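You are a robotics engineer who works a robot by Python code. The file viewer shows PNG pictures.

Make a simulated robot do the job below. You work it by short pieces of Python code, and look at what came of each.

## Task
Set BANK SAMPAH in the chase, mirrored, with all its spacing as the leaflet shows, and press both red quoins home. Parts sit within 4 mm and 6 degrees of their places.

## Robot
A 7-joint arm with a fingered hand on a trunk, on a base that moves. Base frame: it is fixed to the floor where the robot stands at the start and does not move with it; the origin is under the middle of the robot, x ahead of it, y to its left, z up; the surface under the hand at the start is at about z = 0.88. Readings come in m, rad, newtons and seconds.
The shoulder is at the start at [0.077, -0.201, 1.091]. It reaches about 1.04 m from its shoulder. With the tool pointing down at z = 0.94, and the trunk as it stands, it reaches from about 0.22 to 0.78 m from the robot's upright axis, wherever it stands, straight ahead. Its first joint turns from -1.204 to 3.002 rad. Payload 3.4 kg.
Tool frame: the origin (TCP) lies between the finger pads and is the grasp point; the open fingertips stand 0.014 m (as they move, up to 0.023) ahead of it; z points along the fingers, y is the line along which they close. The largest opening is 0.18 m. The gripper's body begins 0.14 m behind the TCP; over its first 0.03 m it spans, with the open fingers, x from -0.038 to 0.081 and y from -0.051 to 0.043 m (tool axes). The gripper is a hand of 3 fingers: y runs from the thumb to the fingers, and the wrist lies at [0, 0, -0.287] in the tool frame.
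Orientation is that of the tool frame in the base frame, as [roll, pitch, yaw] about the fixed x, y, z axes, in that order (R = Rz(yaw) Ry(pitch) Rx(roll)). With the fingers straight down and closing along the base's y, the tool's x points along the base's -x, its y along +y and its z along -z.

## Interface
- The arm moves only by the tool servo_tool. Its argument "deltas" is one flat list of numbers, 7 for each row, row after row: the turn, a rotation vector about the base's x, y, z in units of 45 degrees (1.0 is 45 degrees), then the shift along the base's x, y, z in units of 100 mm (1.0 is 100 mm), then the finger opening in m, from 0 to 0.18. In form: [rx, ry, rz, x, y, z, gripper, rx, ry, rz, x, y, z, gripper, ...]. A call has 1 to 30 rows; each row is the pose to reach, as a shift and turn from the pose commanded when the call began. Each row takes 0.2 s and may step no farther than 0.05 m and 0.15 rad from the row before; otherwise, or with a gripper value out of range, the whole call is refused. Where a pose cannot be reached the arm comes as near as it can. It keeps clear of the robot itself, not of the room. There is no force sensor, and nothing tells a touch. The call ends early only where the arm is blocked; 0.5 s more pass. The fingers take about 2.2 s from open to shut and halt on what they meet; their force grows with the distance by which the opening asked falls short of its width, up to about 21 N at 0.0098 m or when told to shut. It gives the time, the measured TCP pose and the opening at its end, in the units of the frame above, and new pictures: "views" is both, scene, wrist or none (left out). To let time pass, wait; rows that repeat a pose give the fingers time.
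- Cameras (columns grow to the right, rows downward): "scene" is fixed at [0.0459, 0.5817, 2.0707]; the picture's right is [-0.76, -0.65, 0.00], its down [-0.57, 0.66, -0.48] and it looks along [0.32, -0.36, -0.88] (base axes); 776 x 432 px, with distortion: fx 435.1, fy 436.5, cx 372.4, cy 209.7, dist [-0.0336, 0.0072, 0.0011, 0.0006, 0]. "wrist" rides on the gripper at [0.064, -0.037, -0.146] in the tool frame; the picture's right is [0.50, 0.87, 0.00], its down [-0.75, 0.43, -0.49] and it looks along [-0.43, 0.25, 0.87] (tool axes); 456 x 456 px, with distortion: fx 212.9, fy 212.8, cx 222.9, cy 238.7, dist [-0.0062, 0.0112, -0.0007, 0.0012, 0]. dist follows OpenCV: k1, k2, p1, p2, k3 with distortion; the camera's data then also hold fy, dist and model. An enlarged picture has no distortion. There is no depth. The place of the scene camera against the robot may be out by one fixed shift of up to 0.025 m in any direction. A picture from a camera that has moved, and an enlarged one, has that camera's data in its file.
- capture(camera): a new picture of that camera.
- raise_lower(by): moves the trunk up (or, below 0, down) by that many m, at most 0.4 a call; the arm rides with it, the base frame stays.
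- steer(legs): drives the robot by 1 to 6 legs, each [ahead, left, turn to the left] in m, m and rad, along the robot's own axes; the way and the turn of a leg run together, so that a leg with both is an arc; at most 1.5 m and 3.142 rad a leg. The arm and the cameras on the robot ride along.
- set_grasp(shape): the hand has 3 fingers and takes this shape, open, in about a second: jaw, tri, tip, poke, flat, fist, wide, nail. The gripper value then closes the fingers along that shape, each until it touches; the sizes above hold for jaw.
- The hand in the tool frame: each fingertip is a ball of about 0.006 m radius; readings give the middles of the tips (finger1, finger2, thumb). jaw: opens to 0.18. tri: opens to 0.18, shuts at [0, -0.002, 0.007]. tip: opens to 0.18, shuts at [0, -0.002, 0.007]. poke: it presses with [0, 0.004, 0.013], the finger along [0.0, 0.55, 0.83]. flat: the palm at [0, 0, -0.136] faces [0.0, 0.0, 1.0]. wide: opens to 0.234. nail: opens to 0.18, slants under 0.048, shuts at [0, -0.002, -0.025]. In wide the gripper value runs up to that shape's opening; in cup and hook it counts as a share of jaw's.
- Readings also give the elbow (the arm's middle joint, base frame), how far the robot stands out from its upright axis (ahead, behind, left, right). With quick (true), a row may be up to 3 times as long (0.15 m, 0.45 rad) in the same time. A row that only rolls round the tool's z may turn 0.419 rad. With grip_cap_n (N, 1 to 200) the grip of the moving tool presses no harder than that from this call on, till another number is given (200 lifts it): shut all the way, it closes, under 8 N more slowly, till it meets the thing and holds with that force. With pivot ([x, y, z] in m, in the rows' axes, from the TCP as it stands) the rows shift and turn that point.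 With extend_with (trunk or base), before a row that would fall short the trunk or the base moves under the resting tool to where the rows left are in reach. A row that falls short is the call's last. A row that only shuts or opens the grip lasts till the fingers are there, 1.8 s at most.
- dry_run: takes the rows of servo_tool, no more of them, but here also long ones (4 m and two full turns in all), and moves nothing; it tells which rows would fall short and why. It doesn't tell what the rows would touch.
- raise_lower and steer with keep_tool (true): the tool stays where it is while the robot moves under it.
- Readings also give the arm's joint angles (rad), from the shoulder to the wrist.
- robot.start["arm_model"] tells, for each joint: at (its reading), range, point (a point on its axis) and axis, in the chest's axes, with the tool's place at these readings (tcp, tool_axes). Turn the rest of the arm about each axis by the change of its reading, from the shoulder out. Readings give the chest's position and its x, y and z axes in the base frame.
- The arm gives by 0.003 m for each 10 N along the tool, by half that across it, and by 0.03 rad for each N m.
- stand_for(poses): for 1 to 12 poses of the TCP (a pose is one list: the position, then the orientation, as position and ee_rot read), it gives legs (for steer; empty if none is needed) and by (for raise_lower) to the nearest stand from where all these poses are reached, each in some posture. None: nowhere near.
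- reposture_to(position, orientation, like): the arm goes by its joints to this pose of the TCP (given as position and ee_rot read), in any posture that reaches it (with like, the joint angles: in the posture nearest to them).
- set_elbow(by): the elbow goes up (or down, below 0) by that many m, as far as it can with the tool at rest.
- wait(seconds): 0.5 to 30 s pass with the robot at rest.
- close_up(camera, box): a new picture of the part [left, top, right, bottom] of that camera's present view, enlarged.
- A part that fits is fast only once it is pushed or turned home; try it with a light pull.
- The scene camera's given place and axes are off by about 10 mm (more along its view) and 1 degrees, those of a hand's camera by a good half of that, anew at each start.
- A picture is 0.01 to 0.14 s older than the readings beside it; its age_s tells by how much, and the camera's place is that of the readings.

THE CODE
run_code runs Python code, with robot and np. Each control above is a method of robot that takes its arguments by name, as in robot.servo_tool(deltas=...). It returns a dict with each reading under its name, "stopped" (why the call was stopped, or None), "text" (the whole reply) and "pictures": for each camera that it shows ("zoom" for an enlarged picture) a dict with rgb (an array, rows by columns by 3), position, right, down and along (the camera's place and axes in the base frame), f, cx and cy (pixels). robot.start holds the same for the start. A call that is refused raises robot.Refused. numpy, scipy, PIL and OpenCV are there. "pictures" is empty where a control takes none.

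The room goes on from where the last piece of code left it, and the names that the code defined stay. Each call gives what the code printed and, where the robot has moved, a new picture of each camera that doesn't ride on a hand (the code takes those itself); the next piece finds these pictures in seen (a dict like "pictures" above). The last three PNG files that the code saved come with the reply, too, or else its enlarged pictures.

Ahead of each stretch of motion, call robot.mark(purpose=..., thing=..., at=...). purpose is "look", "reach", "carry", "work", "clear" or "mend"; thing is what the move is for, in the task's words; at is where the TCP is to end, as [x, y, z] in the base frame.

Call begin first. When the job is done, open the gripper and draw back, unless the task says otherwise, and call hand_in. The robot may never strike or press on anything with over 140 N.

Request:
begin()

```text
The code runs in /workdir/runs/start0.
time_s: 0.0
position: [0.2942, 0.3157, 1.1754]
ee_rot: [-3.141, -0.002, -3.141]
grip_width: 0.1794
shape: jaw
fingertips: [[0.0824, 0.0476, 0.0073], [-0.0825, 0.049, 0.0073], [0.0003, -0.0962, 0.0071]]
joint angles: [2.468, -0.41, -1.028, 1.26, 2.149, -1.922, 0.386]
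elbow: [0.3264, -0.0199, 1.3249]
trunk travel left (down, up): [-0.2, 0.342]
robot x, y, heading: [0.005, -0.0024, -0.001]
stands out: [0.412, 0.256, 0.374, 0.278]
chest position: [0.0603, -0.0014, 1.0941]
chest axes: [[0.981, 0.0, -0.1942], [0.0, 1.0, -0.0001], [0.1942, 0.0001, 0.981]]
at 0 s; pictures: scene
```

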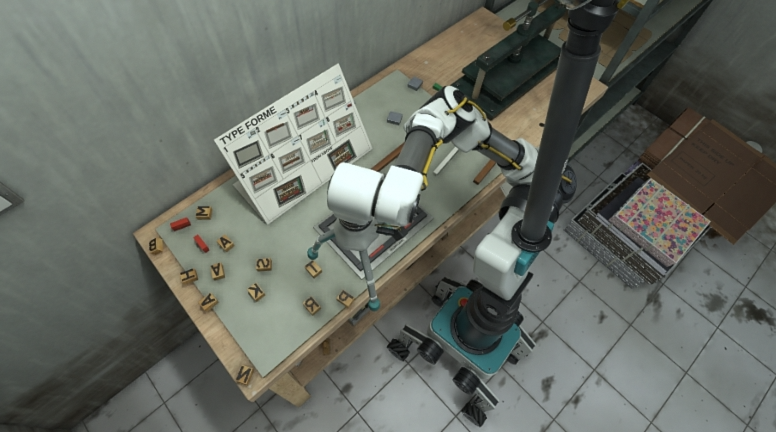

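```python
from PIL import Image
import cv2, json
print(robot.start.keys())
print({k:v for k,v in robot.start.items() if k not in ('pictures','text')})
def save(p,name):
    Image.fromarray(p['rgb']).save(name)
r=robot.close_up(camera='scene',box=[205,55,385,230])
z=r['pictures']['zoom']; print({k:v for k,v in z.items() if k!='rgb'}, z['rgb'].shape)
save(z,'leaf.png')
r=robot.capture(camera='wrist')
w=r['pictures']['wrist']; print({k:v for k,v in w.items() if k!='rgb'})
save(w,'w0.png')
```

```text
dict_keys(['stopped', 'text', 'time_s', 'position', 'ee_rot', 'grip_width', 'shape', 'fingertips', 'joint angles', 'elbow', 'trunk travel left (down, up)', 'robot x, y, heading', 'stands out', 'chest position', 'chest axes', 'pictures', 'arm_model'])
{'stopped': None, 'time_s': 0.0, 'position': [0.2942, 0.3157, 1.1754], 'ee_rot': [-3.141, -0.002, -3.141], 'grip_width': 0.1794, 'shape': 'jaw', 'fingertips': [[0.0824, 0.0476, 0.0073], [-0.0825, 0.049, 0.0073], [0.0003, -0.0962, 0.0071]], 'joint angles': [2.468, -0.41, -1.028, 1.26, 2.149, -1.922, 0.386], 'elbow': [0.3264, -0.0199, 1.3249], 'trunk travel left (down, up)': [-0.2, 0.342], 'robot x, y, heading': [0.005, -0.0024, -0.001], 'stands out': [0.412, 0.256, 0.374, 0.278], 'chest position': [0.0603, -0.0014, 1.0941], 'chest axes': [[0.981, 0.0, -0.1942], [0.0, 1.0, -0.0001], [0.1942, 0.0001, 0.981]], 'arm_model': {'at': [2.46842, -0.4105, -1.02852, 1.26083, 2.1478, -1.92213, 0.38519], 'range': [[-1.15192, 2.96706], [-0.40143, 2.56563], [-2.56563, 2.56563], [0.03491, 2.51327], [-2.86234, 2.86234], [-2.00713, 2.00713], [-3.00197, 3.00197]], 'point': [[0.0164, -0.1262, 0.0001], [0.0164, -0.2011, 0.0001], [0.0821, -0.155, 0.083], [0.2157, -0.0223, 0.2783], [0.1921, 0.081, 0.3304], [0.1525, 0.316, 0.4075], [0.1632, 0.3161, 0.3536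]], 'axis': [[0.0, -1.0, -0.0001], [0.7838, 0.0001, -0.621], [0.5694, 0.399, 0.7187], [-0.5435, -0.4732, 0.6933], [-0.4137, 0.8697, 0.2693], [0.9086, 0.3759, 0.1821], [0.196, 0.0011, -0.9806]], 'slides': [False, False, False, False, False, False, False], 'tcp': [0.2088, 0.3163, 0.1259], 'tool_axes': [[-0.9806, -0.0002, -0.196], [-0.0004, 1.0, 0.001], [0.196, 0.0011, -0.9806]]}}
{'position': array([0.0459, 0.5817, 2.0707]), 'right': array([-0.7557, -0.6549,  0.    ]), 'down': array([-0.574 ,  0.6623, -0.4816]), 'along': array([ 0.3154, -0.3639, -0.8764]), 'f': 1077.4, 'cx': 581.7, 'cy': 385.9, 'age_s': 0.088} (436, 776, 3)
{'position': array([0.2289, 0.2771, 1.3219]), 'right': array([-0.5004,  0.8658,  0.0023]), 'down': array([0.755 , 0.4351, 0.4906]), 'along': array([ 0.4238,  0.2472, -0.8714]), 'f': 212.9, 'cx': 222.9, 'cy': 238.7, 'fy': 212.8, 'dist': array([-0.0062,  0.0112, -0.0007,  0.0012,  0.    ]), 'model': 'radial', 'age_s': 0.093}
at 0 s; pictures: leaf.png, w0.png
```

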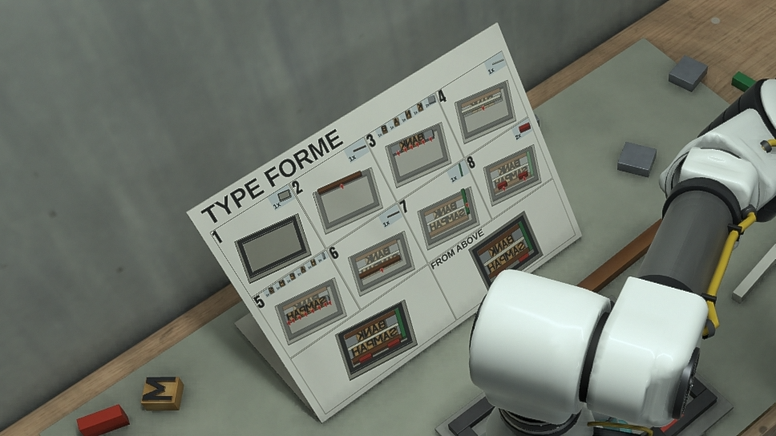

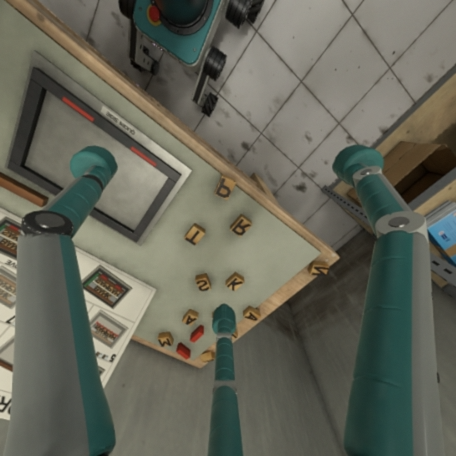

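```python
def cu(box,name=None,cam='scene',scale=1):
    r=robot.close_up(camera=cam,box=box)
    z=r['pictures']['zoom']
    if name:
        im=Image.fromarray(z['rgb'])
        if scale!=1: im=im.resize((int(im.width*scale),int(im.height*scale)),Image.LANCZOS)
        im.save(name)
    return z
z1=cu([225,110,325,166],'a.png',scale=2)
z2=cu([275,75,375,131],'b.png',scale=2)
z3=cu([245,150,345,206],'c.png',scale=2)
print(z1['f'],z1['rgb'].shape)
```

```text
3343.9 (436, 776, 3)
at 0 s; pictures: a.png, b.png, c.png
```

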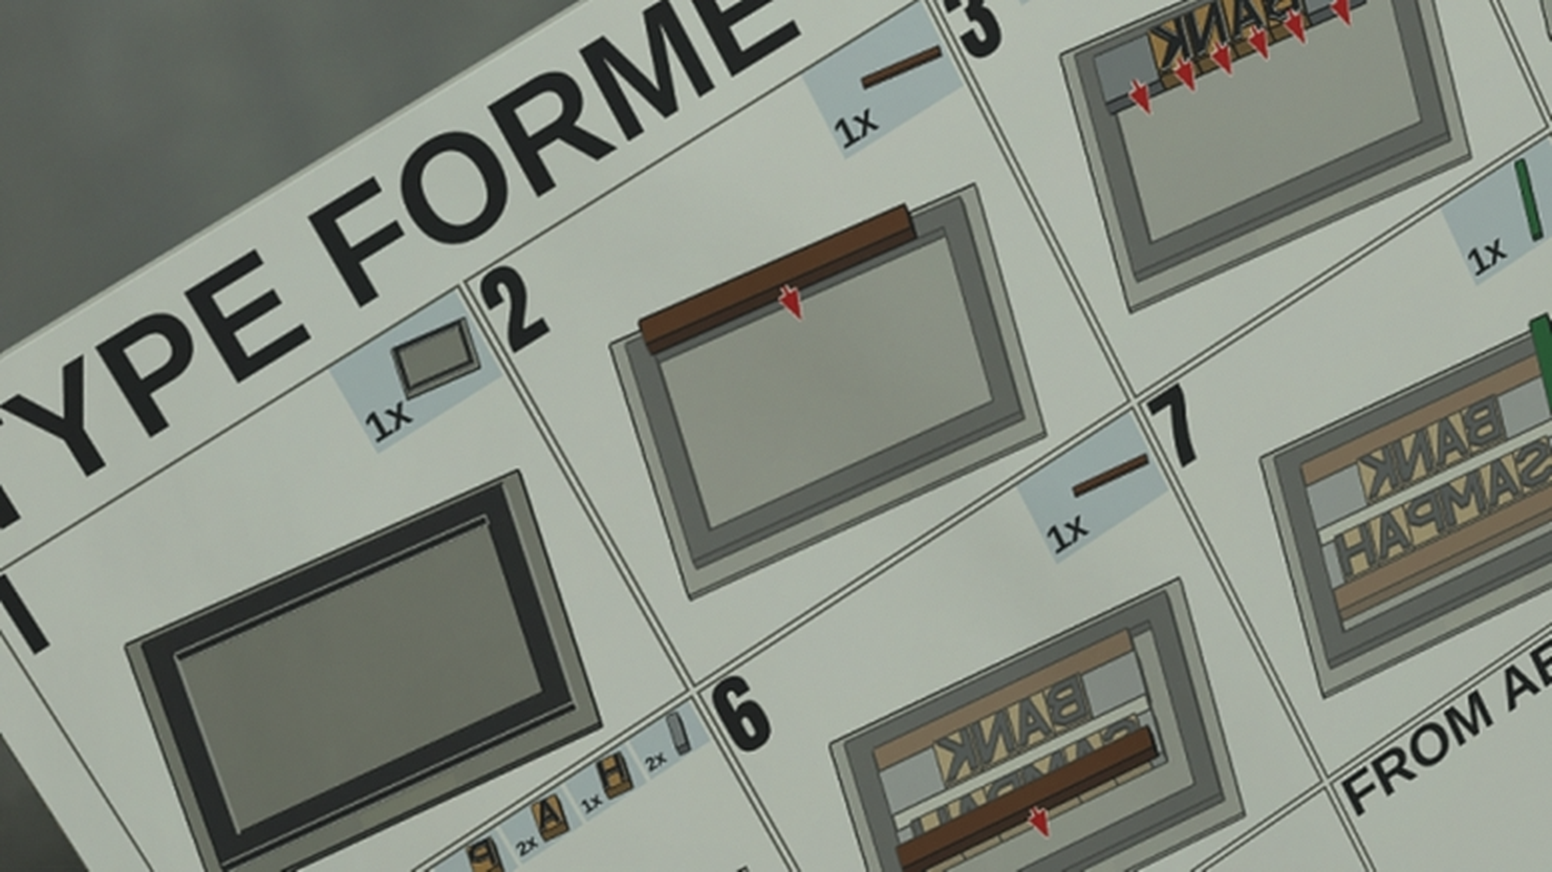

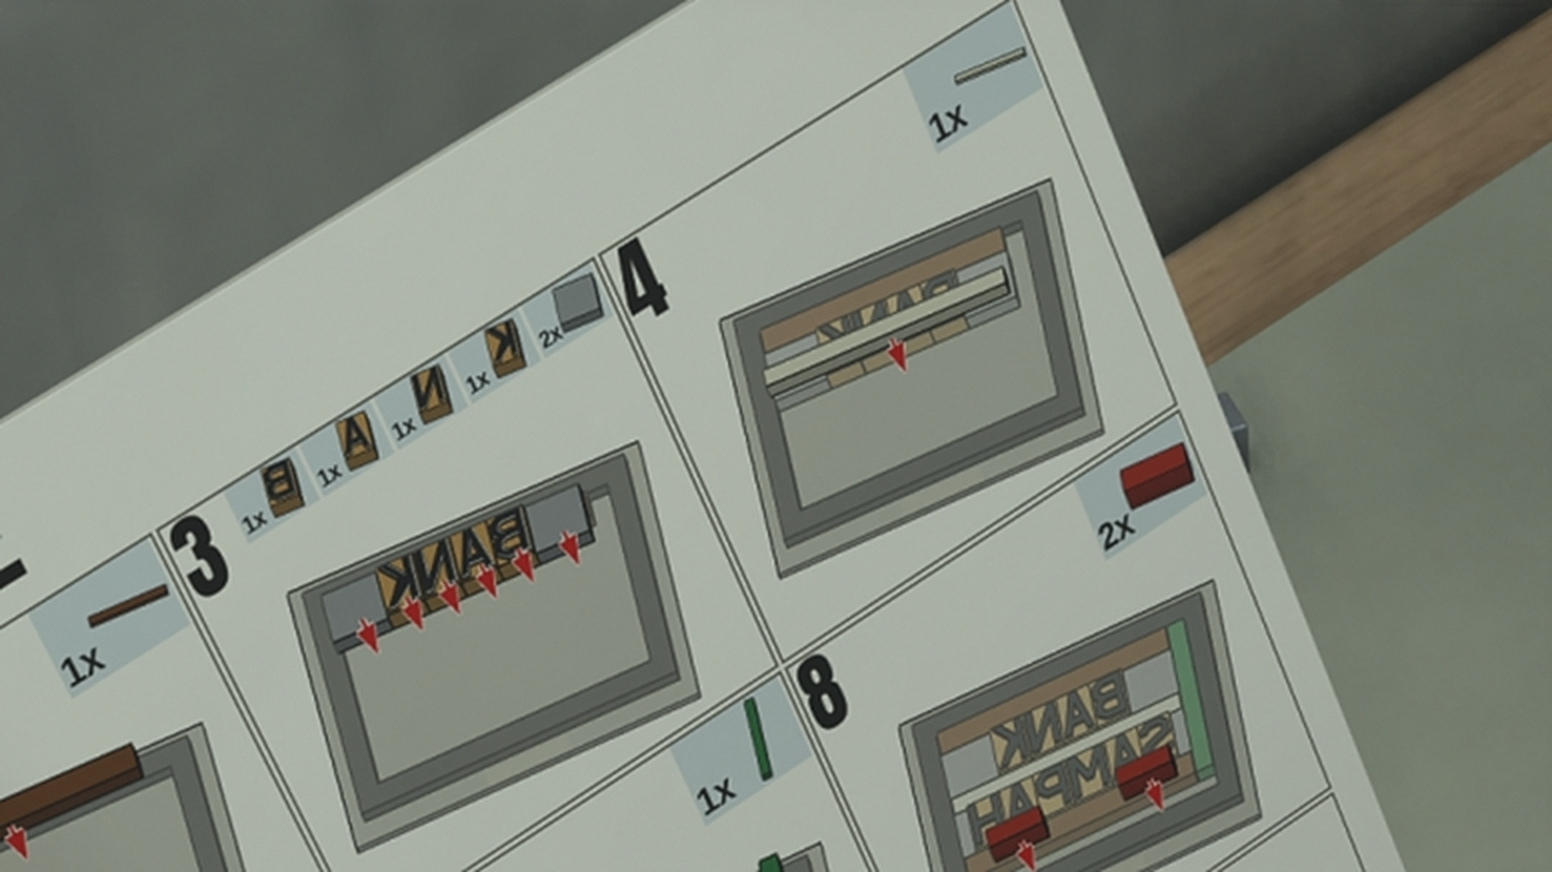

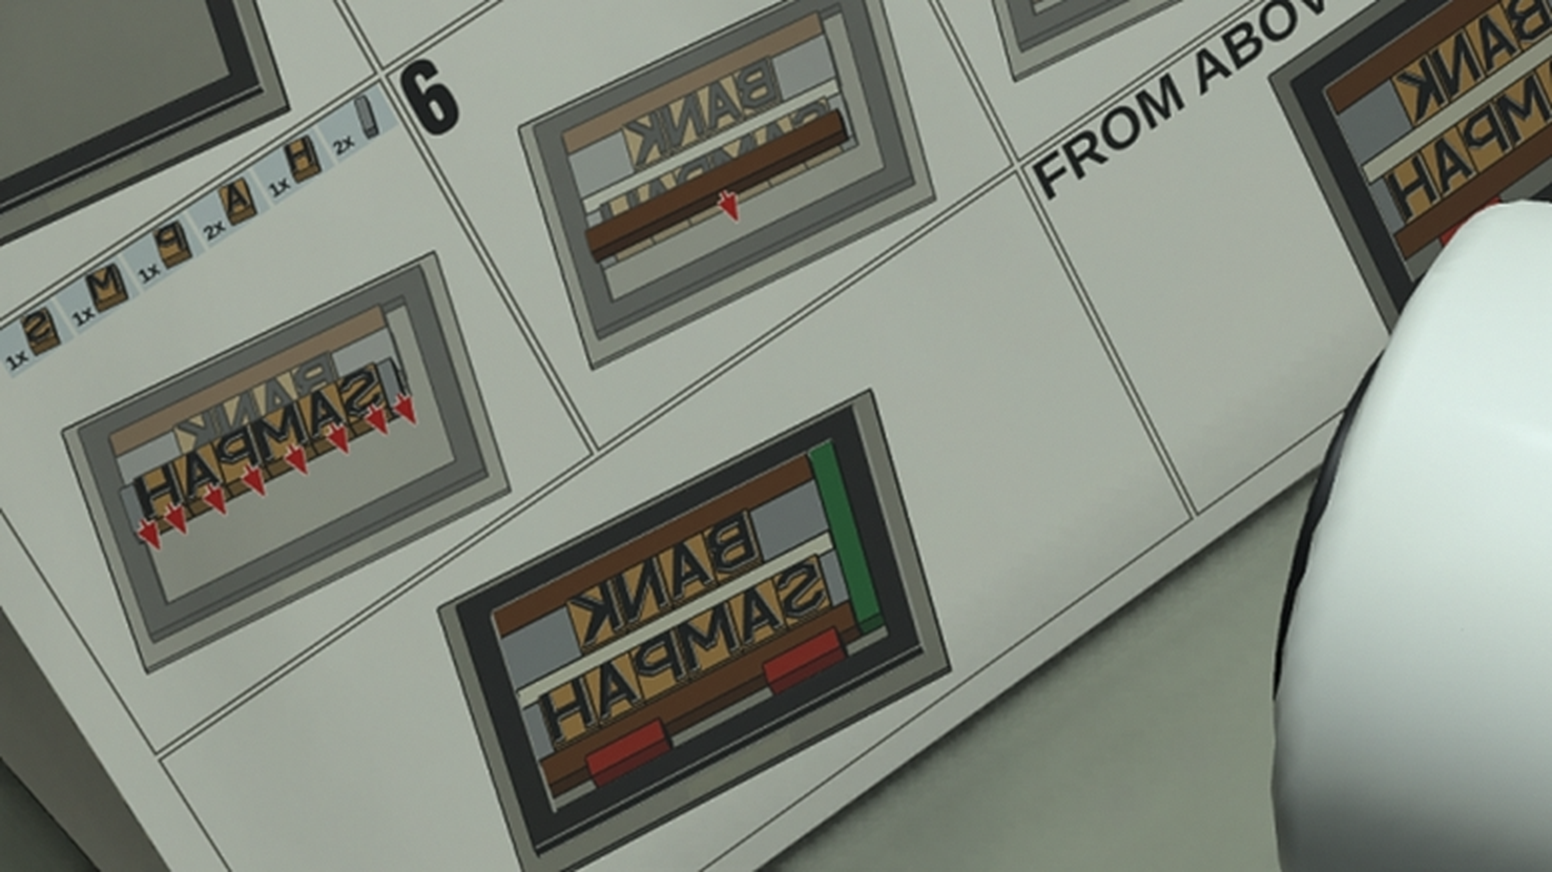

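```python
zA=cu([130,190,290,280],'a.png',scale=2)
zB=cu([190,250,400,400],'b.png',scale=2)
zC=cu([350,50,550,200],'c.png',scale=2)
```

```text
at 0 s; pictures: a.png, b.png, c.png
```

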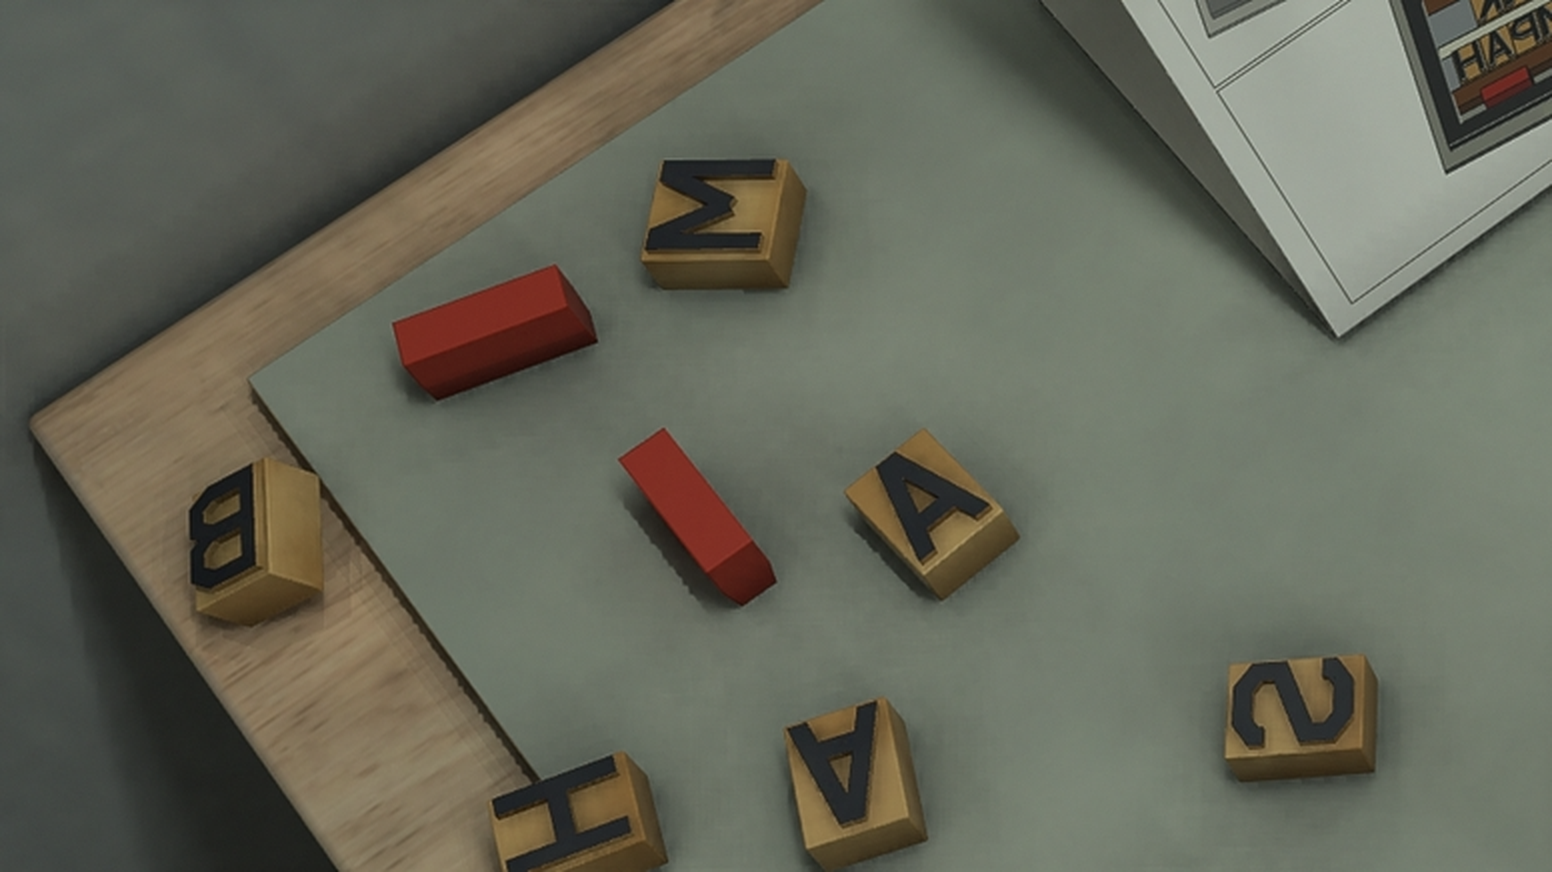

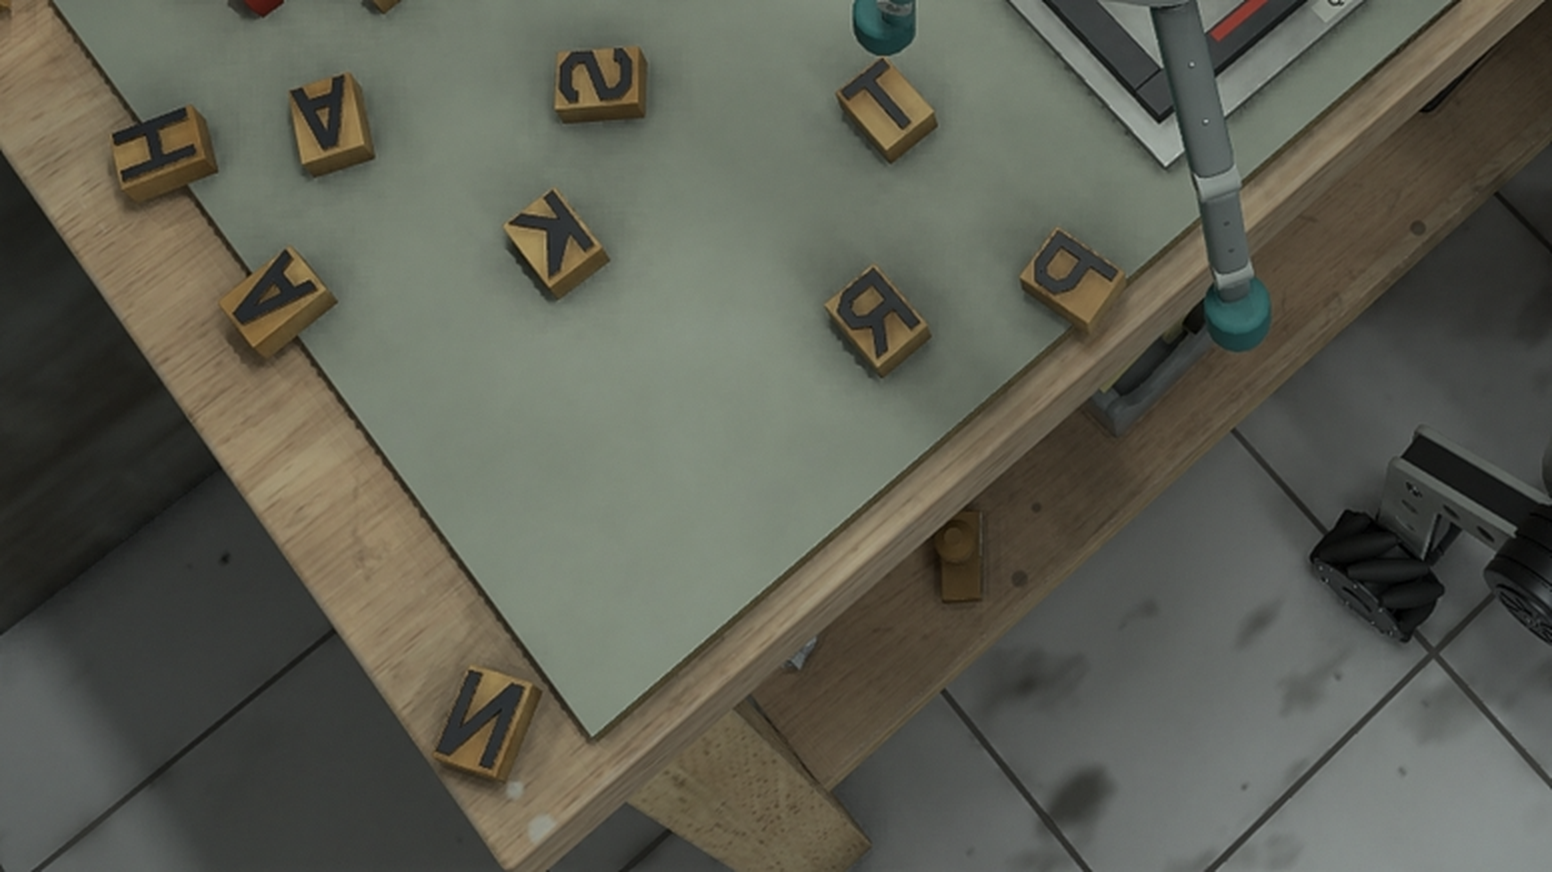

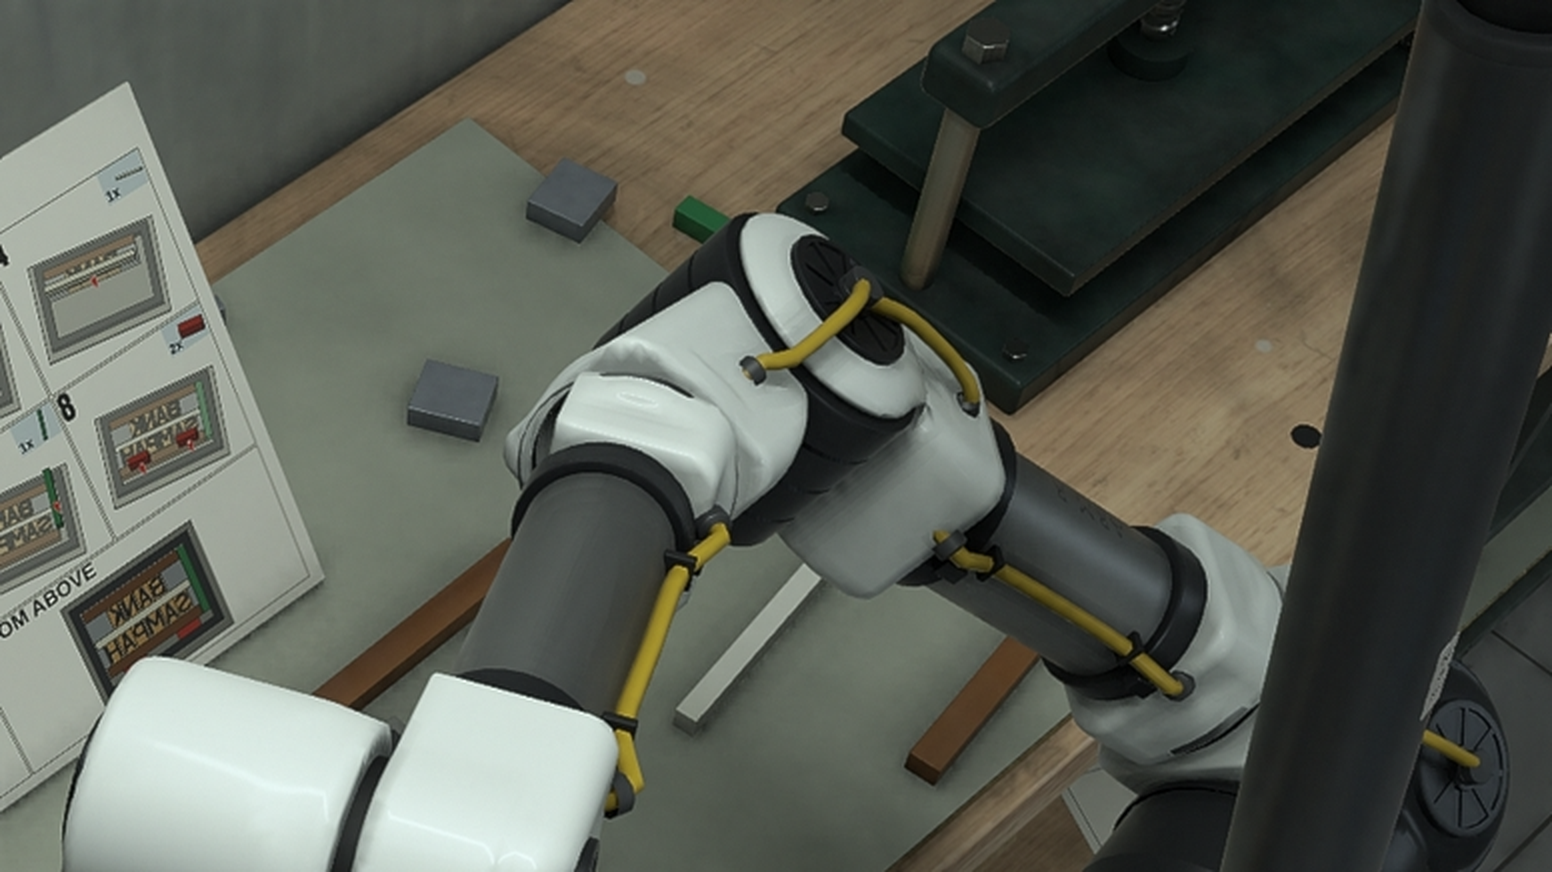

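```python
S0=robot.start['pictures']['scene']
W0=w
zw1=cu([0,40,210,250],'a.png',cam='wrist',scale=2.5)
zw2=cu([140,160,350,370],'b.png',cam='wrist',scale=2.5)
zw3=cu([0,200,170,370],'c.png',cam='wrist',scale=2.5)
print({k:v for k,v in zw1.items() if k!='rgb'},zw1['rgb'].shape)
print({k:v for k,v in S0.items() if k!='rgb'})
```

```text
{'position': array([0.2289, 0.2771, 1.3219]), 'right': array([-0.5004,  0.8658,  0.0023]), 'down': array([0.755 , 0.4351, 0.4906]), 'along': array([ 0.4238,  0.2472, -0.8714]), 'f': 463.7, 'cx': 483.9, 'cy': 430.9, 'age_s': 0.093} (456, 456, 3)
{'position': array([0.0459, 0.5817, 2.0707]), 'right': array([-0.7557, -0.6549,  0.    ]), 'down': array([-0.574 ,  0.6623, -0.4816]), 'along': array([ 0.3154, -0.3639, -0.8764]), 'f': 435.1, 'cx': 372.4, 'cy': 209.7, 'fy': 436.5, 'dist': array([-0.0336,  0.0072,  0.0011,  0.0006,  0.    ]), 'model': 'radial', 'age_s': 0.088}
at 0 s; pictures: a.png, b.png, c.png
```

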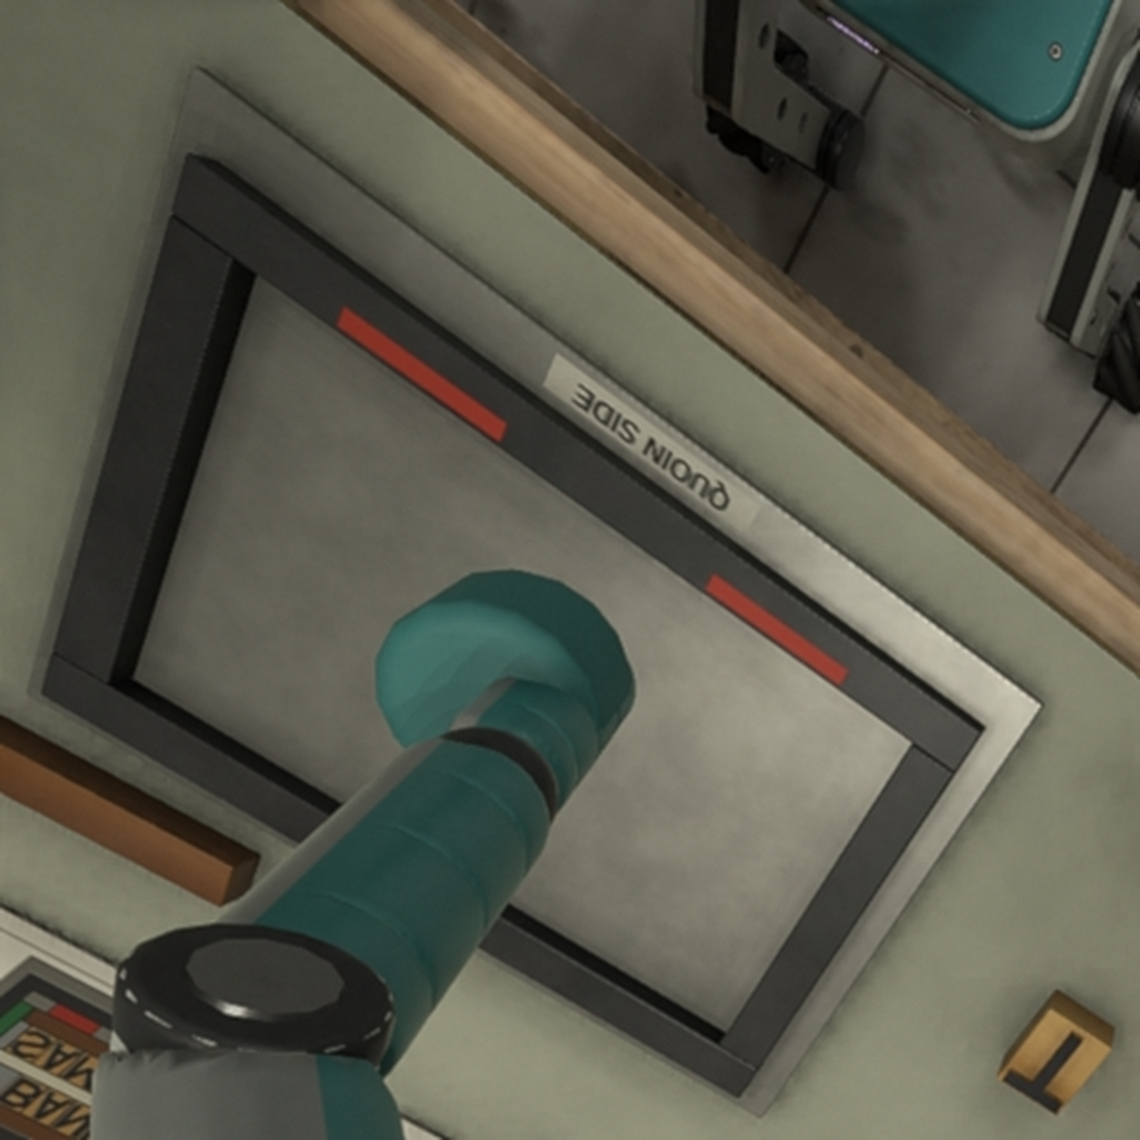

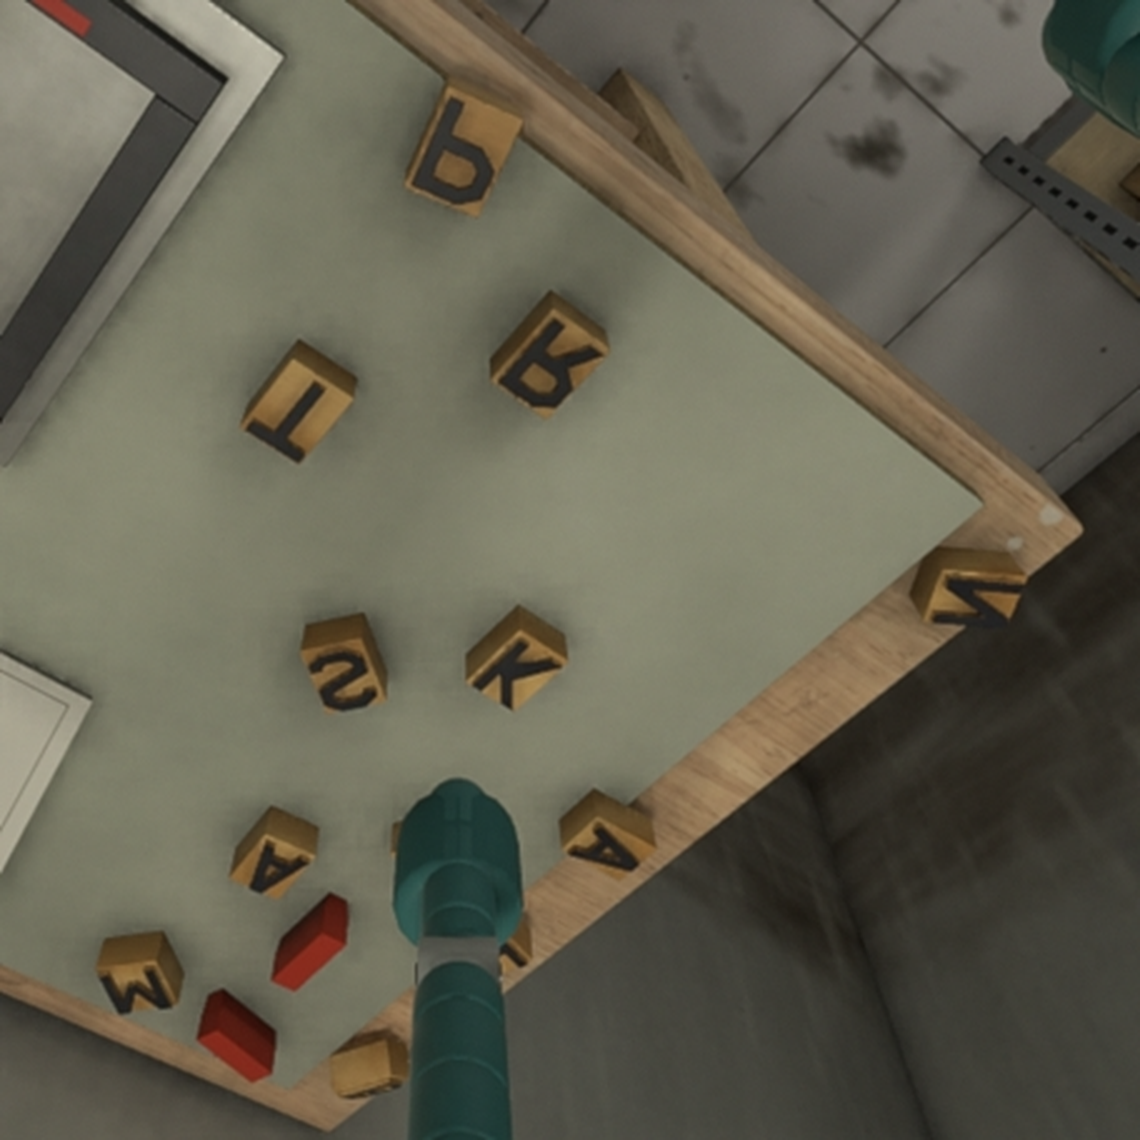

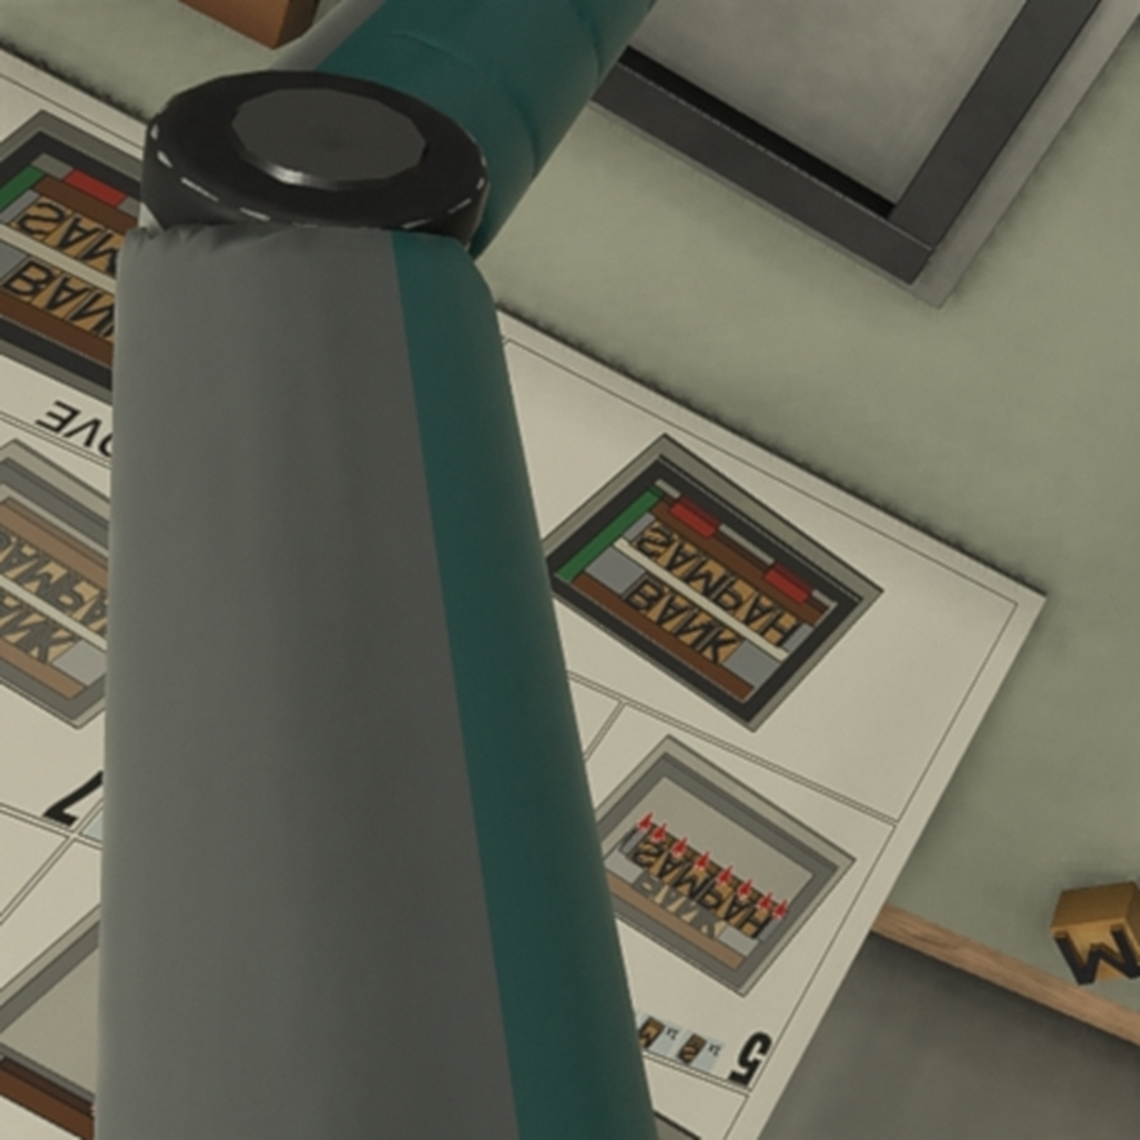

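```python
zb=cu([130,228,190,262],'a.png',scale=1.5)
zb2=cu([185,335,235,385],'b.png',cam='wrist',scale=2)
zb3=cu([330,90,410,135],'c.png',scale=1.5)
```

```text
at 0 s; pictures: a.png, b.png, c.png
```

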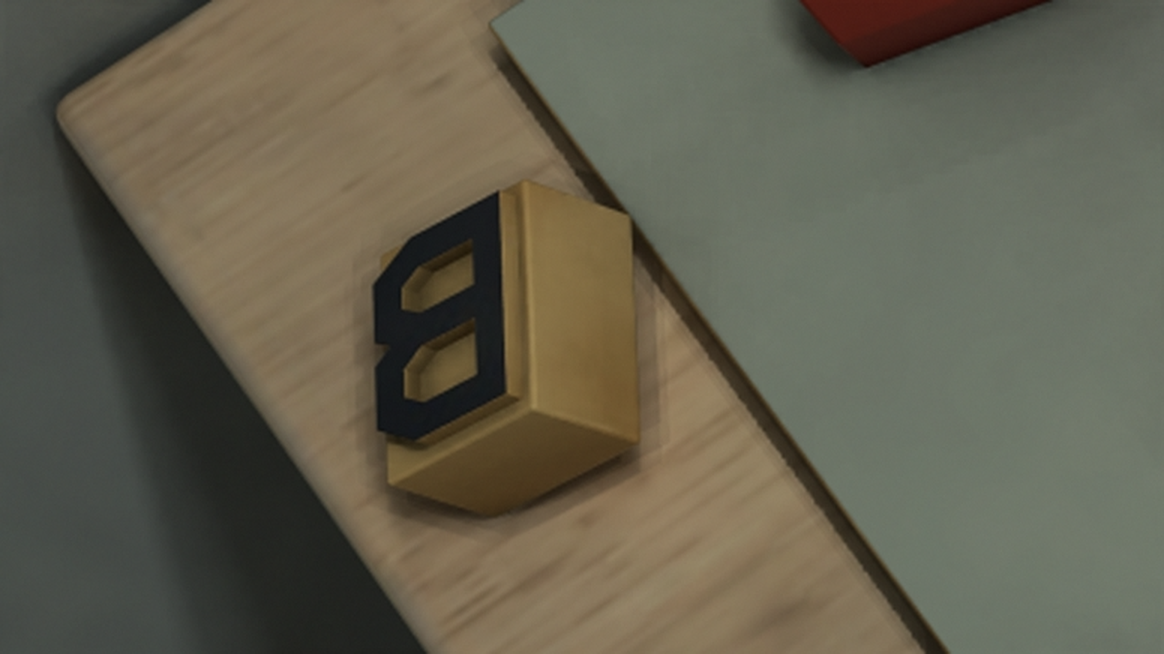

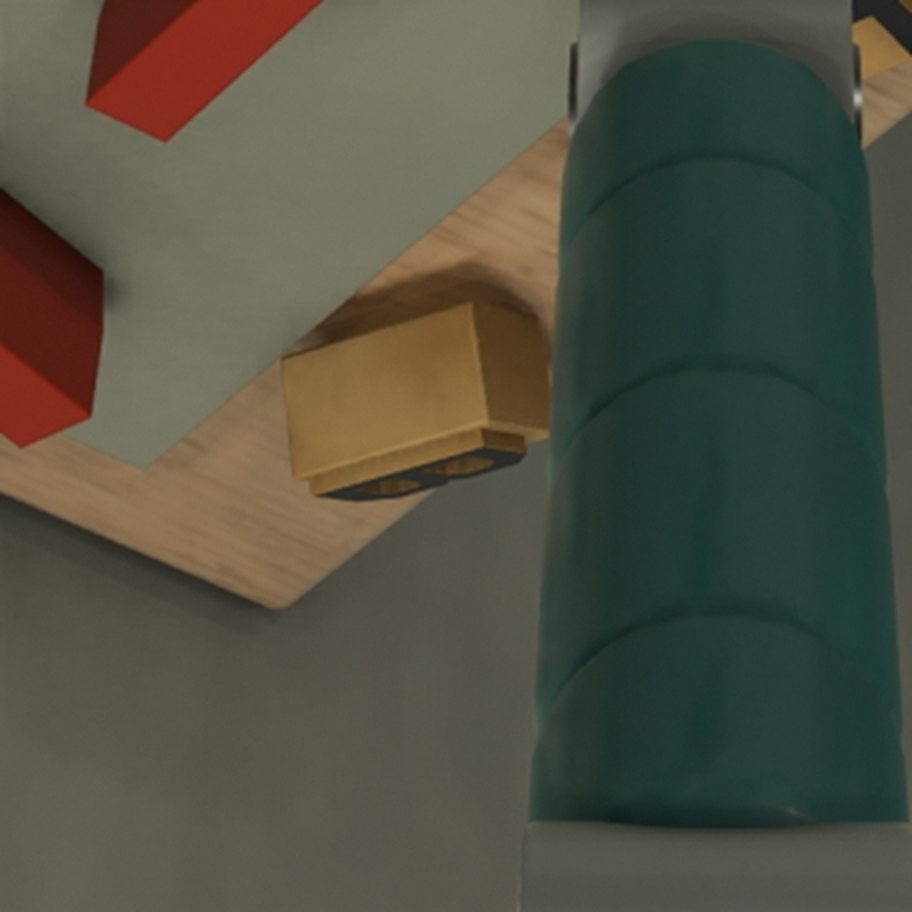

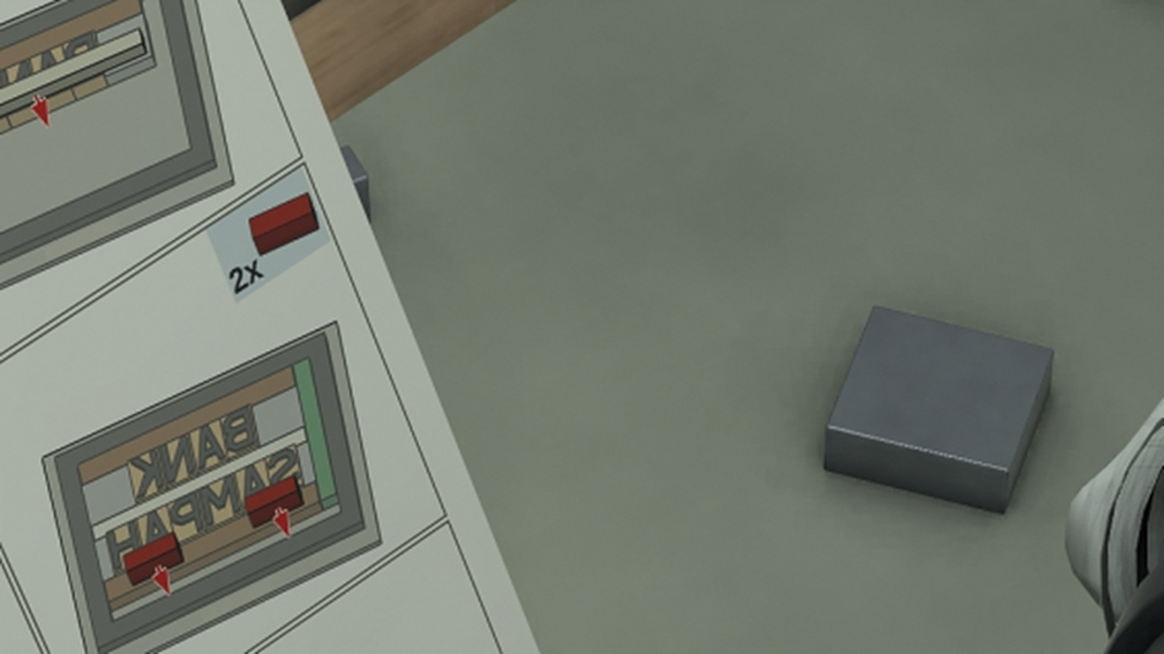

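```python
from scipy.spatial.transform import Rotation as Rot
from scipy.optimize import least_squares
np.set_printoptions(precision=4,suppress=True,linewidth=150)
def ray(p,u,v,s=1):
    # u,v in displayed picture at scale s
    u=(u+0.5)/s-0.5; v=(v+0.5)/s-0.5
    if 'dist' in p and p.get('dist') is not None:
        K=np.array([[p['f'],0,p['cx']],[0,p['fy'],p['cy']],[0,0,1]])
        x,y=cv2.undistortPoints(np.array([[[u,v]]],float),K,np.array(p['dist']))[0,0]
    else:
        x=(u-p['cx'])/p['f']; y=(v-p['cy'])/p['f']
    d=x*np.array(p['right'])+y*np.array(p['down'])+np.array(p['along'])
    return np.array(p['position']),d/np.linalg.norm(d)
def onz(p,u,v,z,s=1):
    o,d=ray(p,u,v,s); return o+d*(z-o[2])/d[2]
def proj(p,X,s=1):
    X=np.atleast_2d(X)-p['position']
    c=np.stack([X@p['right'],X@p['down'],X@p['along']],1)
    if 'dist' in p and p.get('dist') is not None:
        K=np.array([[p['f'],0,p['cx']],[0,p['fy'],p['cy']],[0,0,1]])
        uv=cv2.projectPoints(c,np.zeros(3),np.zeros(3),K,np.array(p['dist']))[0][:,0]
    else:
        uv=np.stack([c[:,0]/c[:,2]*p['f']+p['cx'],c[:,1]/c[:,2]*p['f']+p['cy']],1)
    return (uv+0.5)*s-0.5
def tri(rays):
    A=np.zeros((3,3));b=np.zeros(3)
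    for o,d in rays:
        M=np.eye(3)-np.outer(d,d);A+=M;b+=M@o
    X=np.linalg.solve(A,b)
    return X,[np.linalg.norm(np.cross(X-o,d)) for o,d in rays]
pairs={'matFL':((zB,591,738,2),(zw2,982,502,2.5)),
'plateFL':((zB,1167,167,2),(zw2,286,56,2.5)),
'leafL':((zA,1339,336,2),(zw2,92,700,2.5)),
'matBL':((zA,248,378,2),(zw2,284,1090,2.5)),
'tabBL':((zA,30,422,2),(zw2,329,1131,2.5)),
'spot':((zB,541,829,2),(zw2,1050,515,2.5)),
'spot2':((zB,515,790,2),(zw2,1014,543,2.5)),
}
for k,(a,b) in pairs.items():
    print(k,tri([ray(*a),ray(*b)]), onz(*a[:3],0.88,a[3]), onz(*b[:3],0.88,b[3]))
for n,(u,v) in dict(o1=(190,153),o2=(983,727),o3=(740,1097),o4=(42,692),i1=(234,258),i2=(914,741),i3=(722,1044),i4=(112,683)).items():
    print(n,onz(zw1,u,v,0.90,2.5))
```

```text
matFL (array([0.3669, 0.6486, 0.8598]), [np.float64(0.004098851589976096), np.float64(0.00409885158997612)]) [0.3657 0.6475 0.88  ] [0.3568 0.6317 0.88  ]
plateFL (array([0.3525, 0.269 , 0.8427]), [np.float64(0.005786751762575126), np.float64(0.005786751762575324)]) [0.349  0.2784 0.88  ] [0.3374 0.2695 0.88  ]
leafL (array([0.7024, 0.3286, 0.8477]), [np.float64(0.002212866583581998), np.float64(0.002212866583582119)]) [0.6835 0.3371 0.88  ] [0.6721 0.3236 0.88  ]
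matBL (array([0.9578, 0.5721, 0.8561]), [np.float64(0.004738858105835041), np.float64(0.00473885810583485)]) [0.9358 0.5756 0.88  ] [0.9258 0.5548 0.88  ]
tabBL (array([1.0064, 0.6291, 0.8443]), [np.float64(0.0038439901779054255), np.float64(0.003843990177905621)]) [0.9751 0.6303 0.88  ] [0.9528 0.6014 0.88  ]
spot (array([0.358 , 0.6898, 0.8511]), [np.float64(0.0036027463814048144), np.float64(0.003602746381404681)]) [0.3542 0.6873 0.88  ] [0.3465 0.6638 0.88  ]
spot2 (array([0.3794, 0.6868, 0.8505]), [np.float64(0.003570931680309623), np.float64(0.0035709316803094627)]) [0.375  0.6841 0.88  ] [0.3665 0.6605 0.88  ]
o1 [ 0.3162 -0.0105  0.9   ]
o2 [0.3502 0.2546 0.9   ]
o3 [0.541  0.2297 0.9   ]
o4 [ 0.5042 -0.0363  0.9   ]
i1 [0.3365 0.004  0.9   ]
i2 [0.3671 0.2352 0.9   ]
i3 [0.5203 0.2151 0.9   ]
i4 [ 0.4886 -0.0154  0.9   ]
at 0 s; pictures: none, as the robot has not moved
```

```python
Z=0.88
for n,(p,u,v) in dict(brownA_l=(zC,330,700),brownA_r=(zC,495,560),white_l=(zC,688,715),white_r=(zC,815,570),brownB_l=(zC,922,765),brownB_r=(zC,1020,645),green=(zC,688,208),q1=(zC,455,388),q2=(zC,570,192),hid=(zC,222,302),matBR=(zC,470,118),leafR=(zC,324,581),leafTR=(zC,128,83),press=(zC,1015,412),press2=(zC,778,208),
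   M=(zA,715,210),Bl=(zA,230,530),A1=(zA,922,500),A2=(zA,845,772),S=(zA,1297,703),Q1=(zA,480,315),Q2=(zA,688,500),H=(zB,155,147),A3=(zB,270,290),K=(zB,548,235),N=(zB,485,722),P=(zB,1070,270),R=(zB,873,315),T=(zB,882,102)).items():
    print(n,onz(p,u,v,Z+0.015,2))
cu([295,225,395,320],'a.png',scale=2)
cu([320,130,410,220],'b.png',cam='wrist',scale=2)
cu([180,290,270,380],'c.png',cam='wrist',scale=2);
```

```text
brownA_l [ 0.5627 -0.0192  0.895 ]
brownA_r [ 0.5542 -0.1561  0.895 ]
white_l [ 0.4043 -0.1431  0.895 ]
white_r [ 0.4093 -0.2721  0.895 ]
brownB_l [ 0.2862 -0.2015  0.895 ]
brownB_r [ 0.29   -0.3054  0.895 ]
green [ 0.6364 -0.452   0.895 ]
q1 [ 0.6542 -0.2408  0.895 ]
q2 [ 0.7016 -0.4138  0.895 ]
hid [ 0.8072 -0.1995  0.895 ]
matBR [ 0.7913 -0.4227  0.895 ]
leafR [ 0.6195 -0.0795  0.895 ]
leafTR [ 0.9812 -0.3003  0.895 ]
press [ 0.387  -0.4476  0.895 ]
press2 [ 0.5932 -0.4894  0.895 ]
M [0.8614 0.441  0.895 ]
Bl [0.8849 0.6106 0.895 ]
A1 [0.731  0.4638 0.895 ]
A2 [0.6787 0.5369 0.895 ]
S [0.5926 0.4331 0.895 ]
Q1 [0.8876 0.514  0.895 ]
Q2 [0.7859 0.5114 0.895 ]
H [0.73   0.6021 0.895 ]
A3 [0.6296 0.6108 0.895 ]
K [0.5493 0.505  0.895 ]
N [0.4022 0.6729 0.895 ]
P [0.3459 0.3519 0.895 ]
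R [0.4021 0.4298 0.895 ]
T [0.4752 0.3499 0.895 ]
at 0 s; pictures: a.png, b.png, c.png
```

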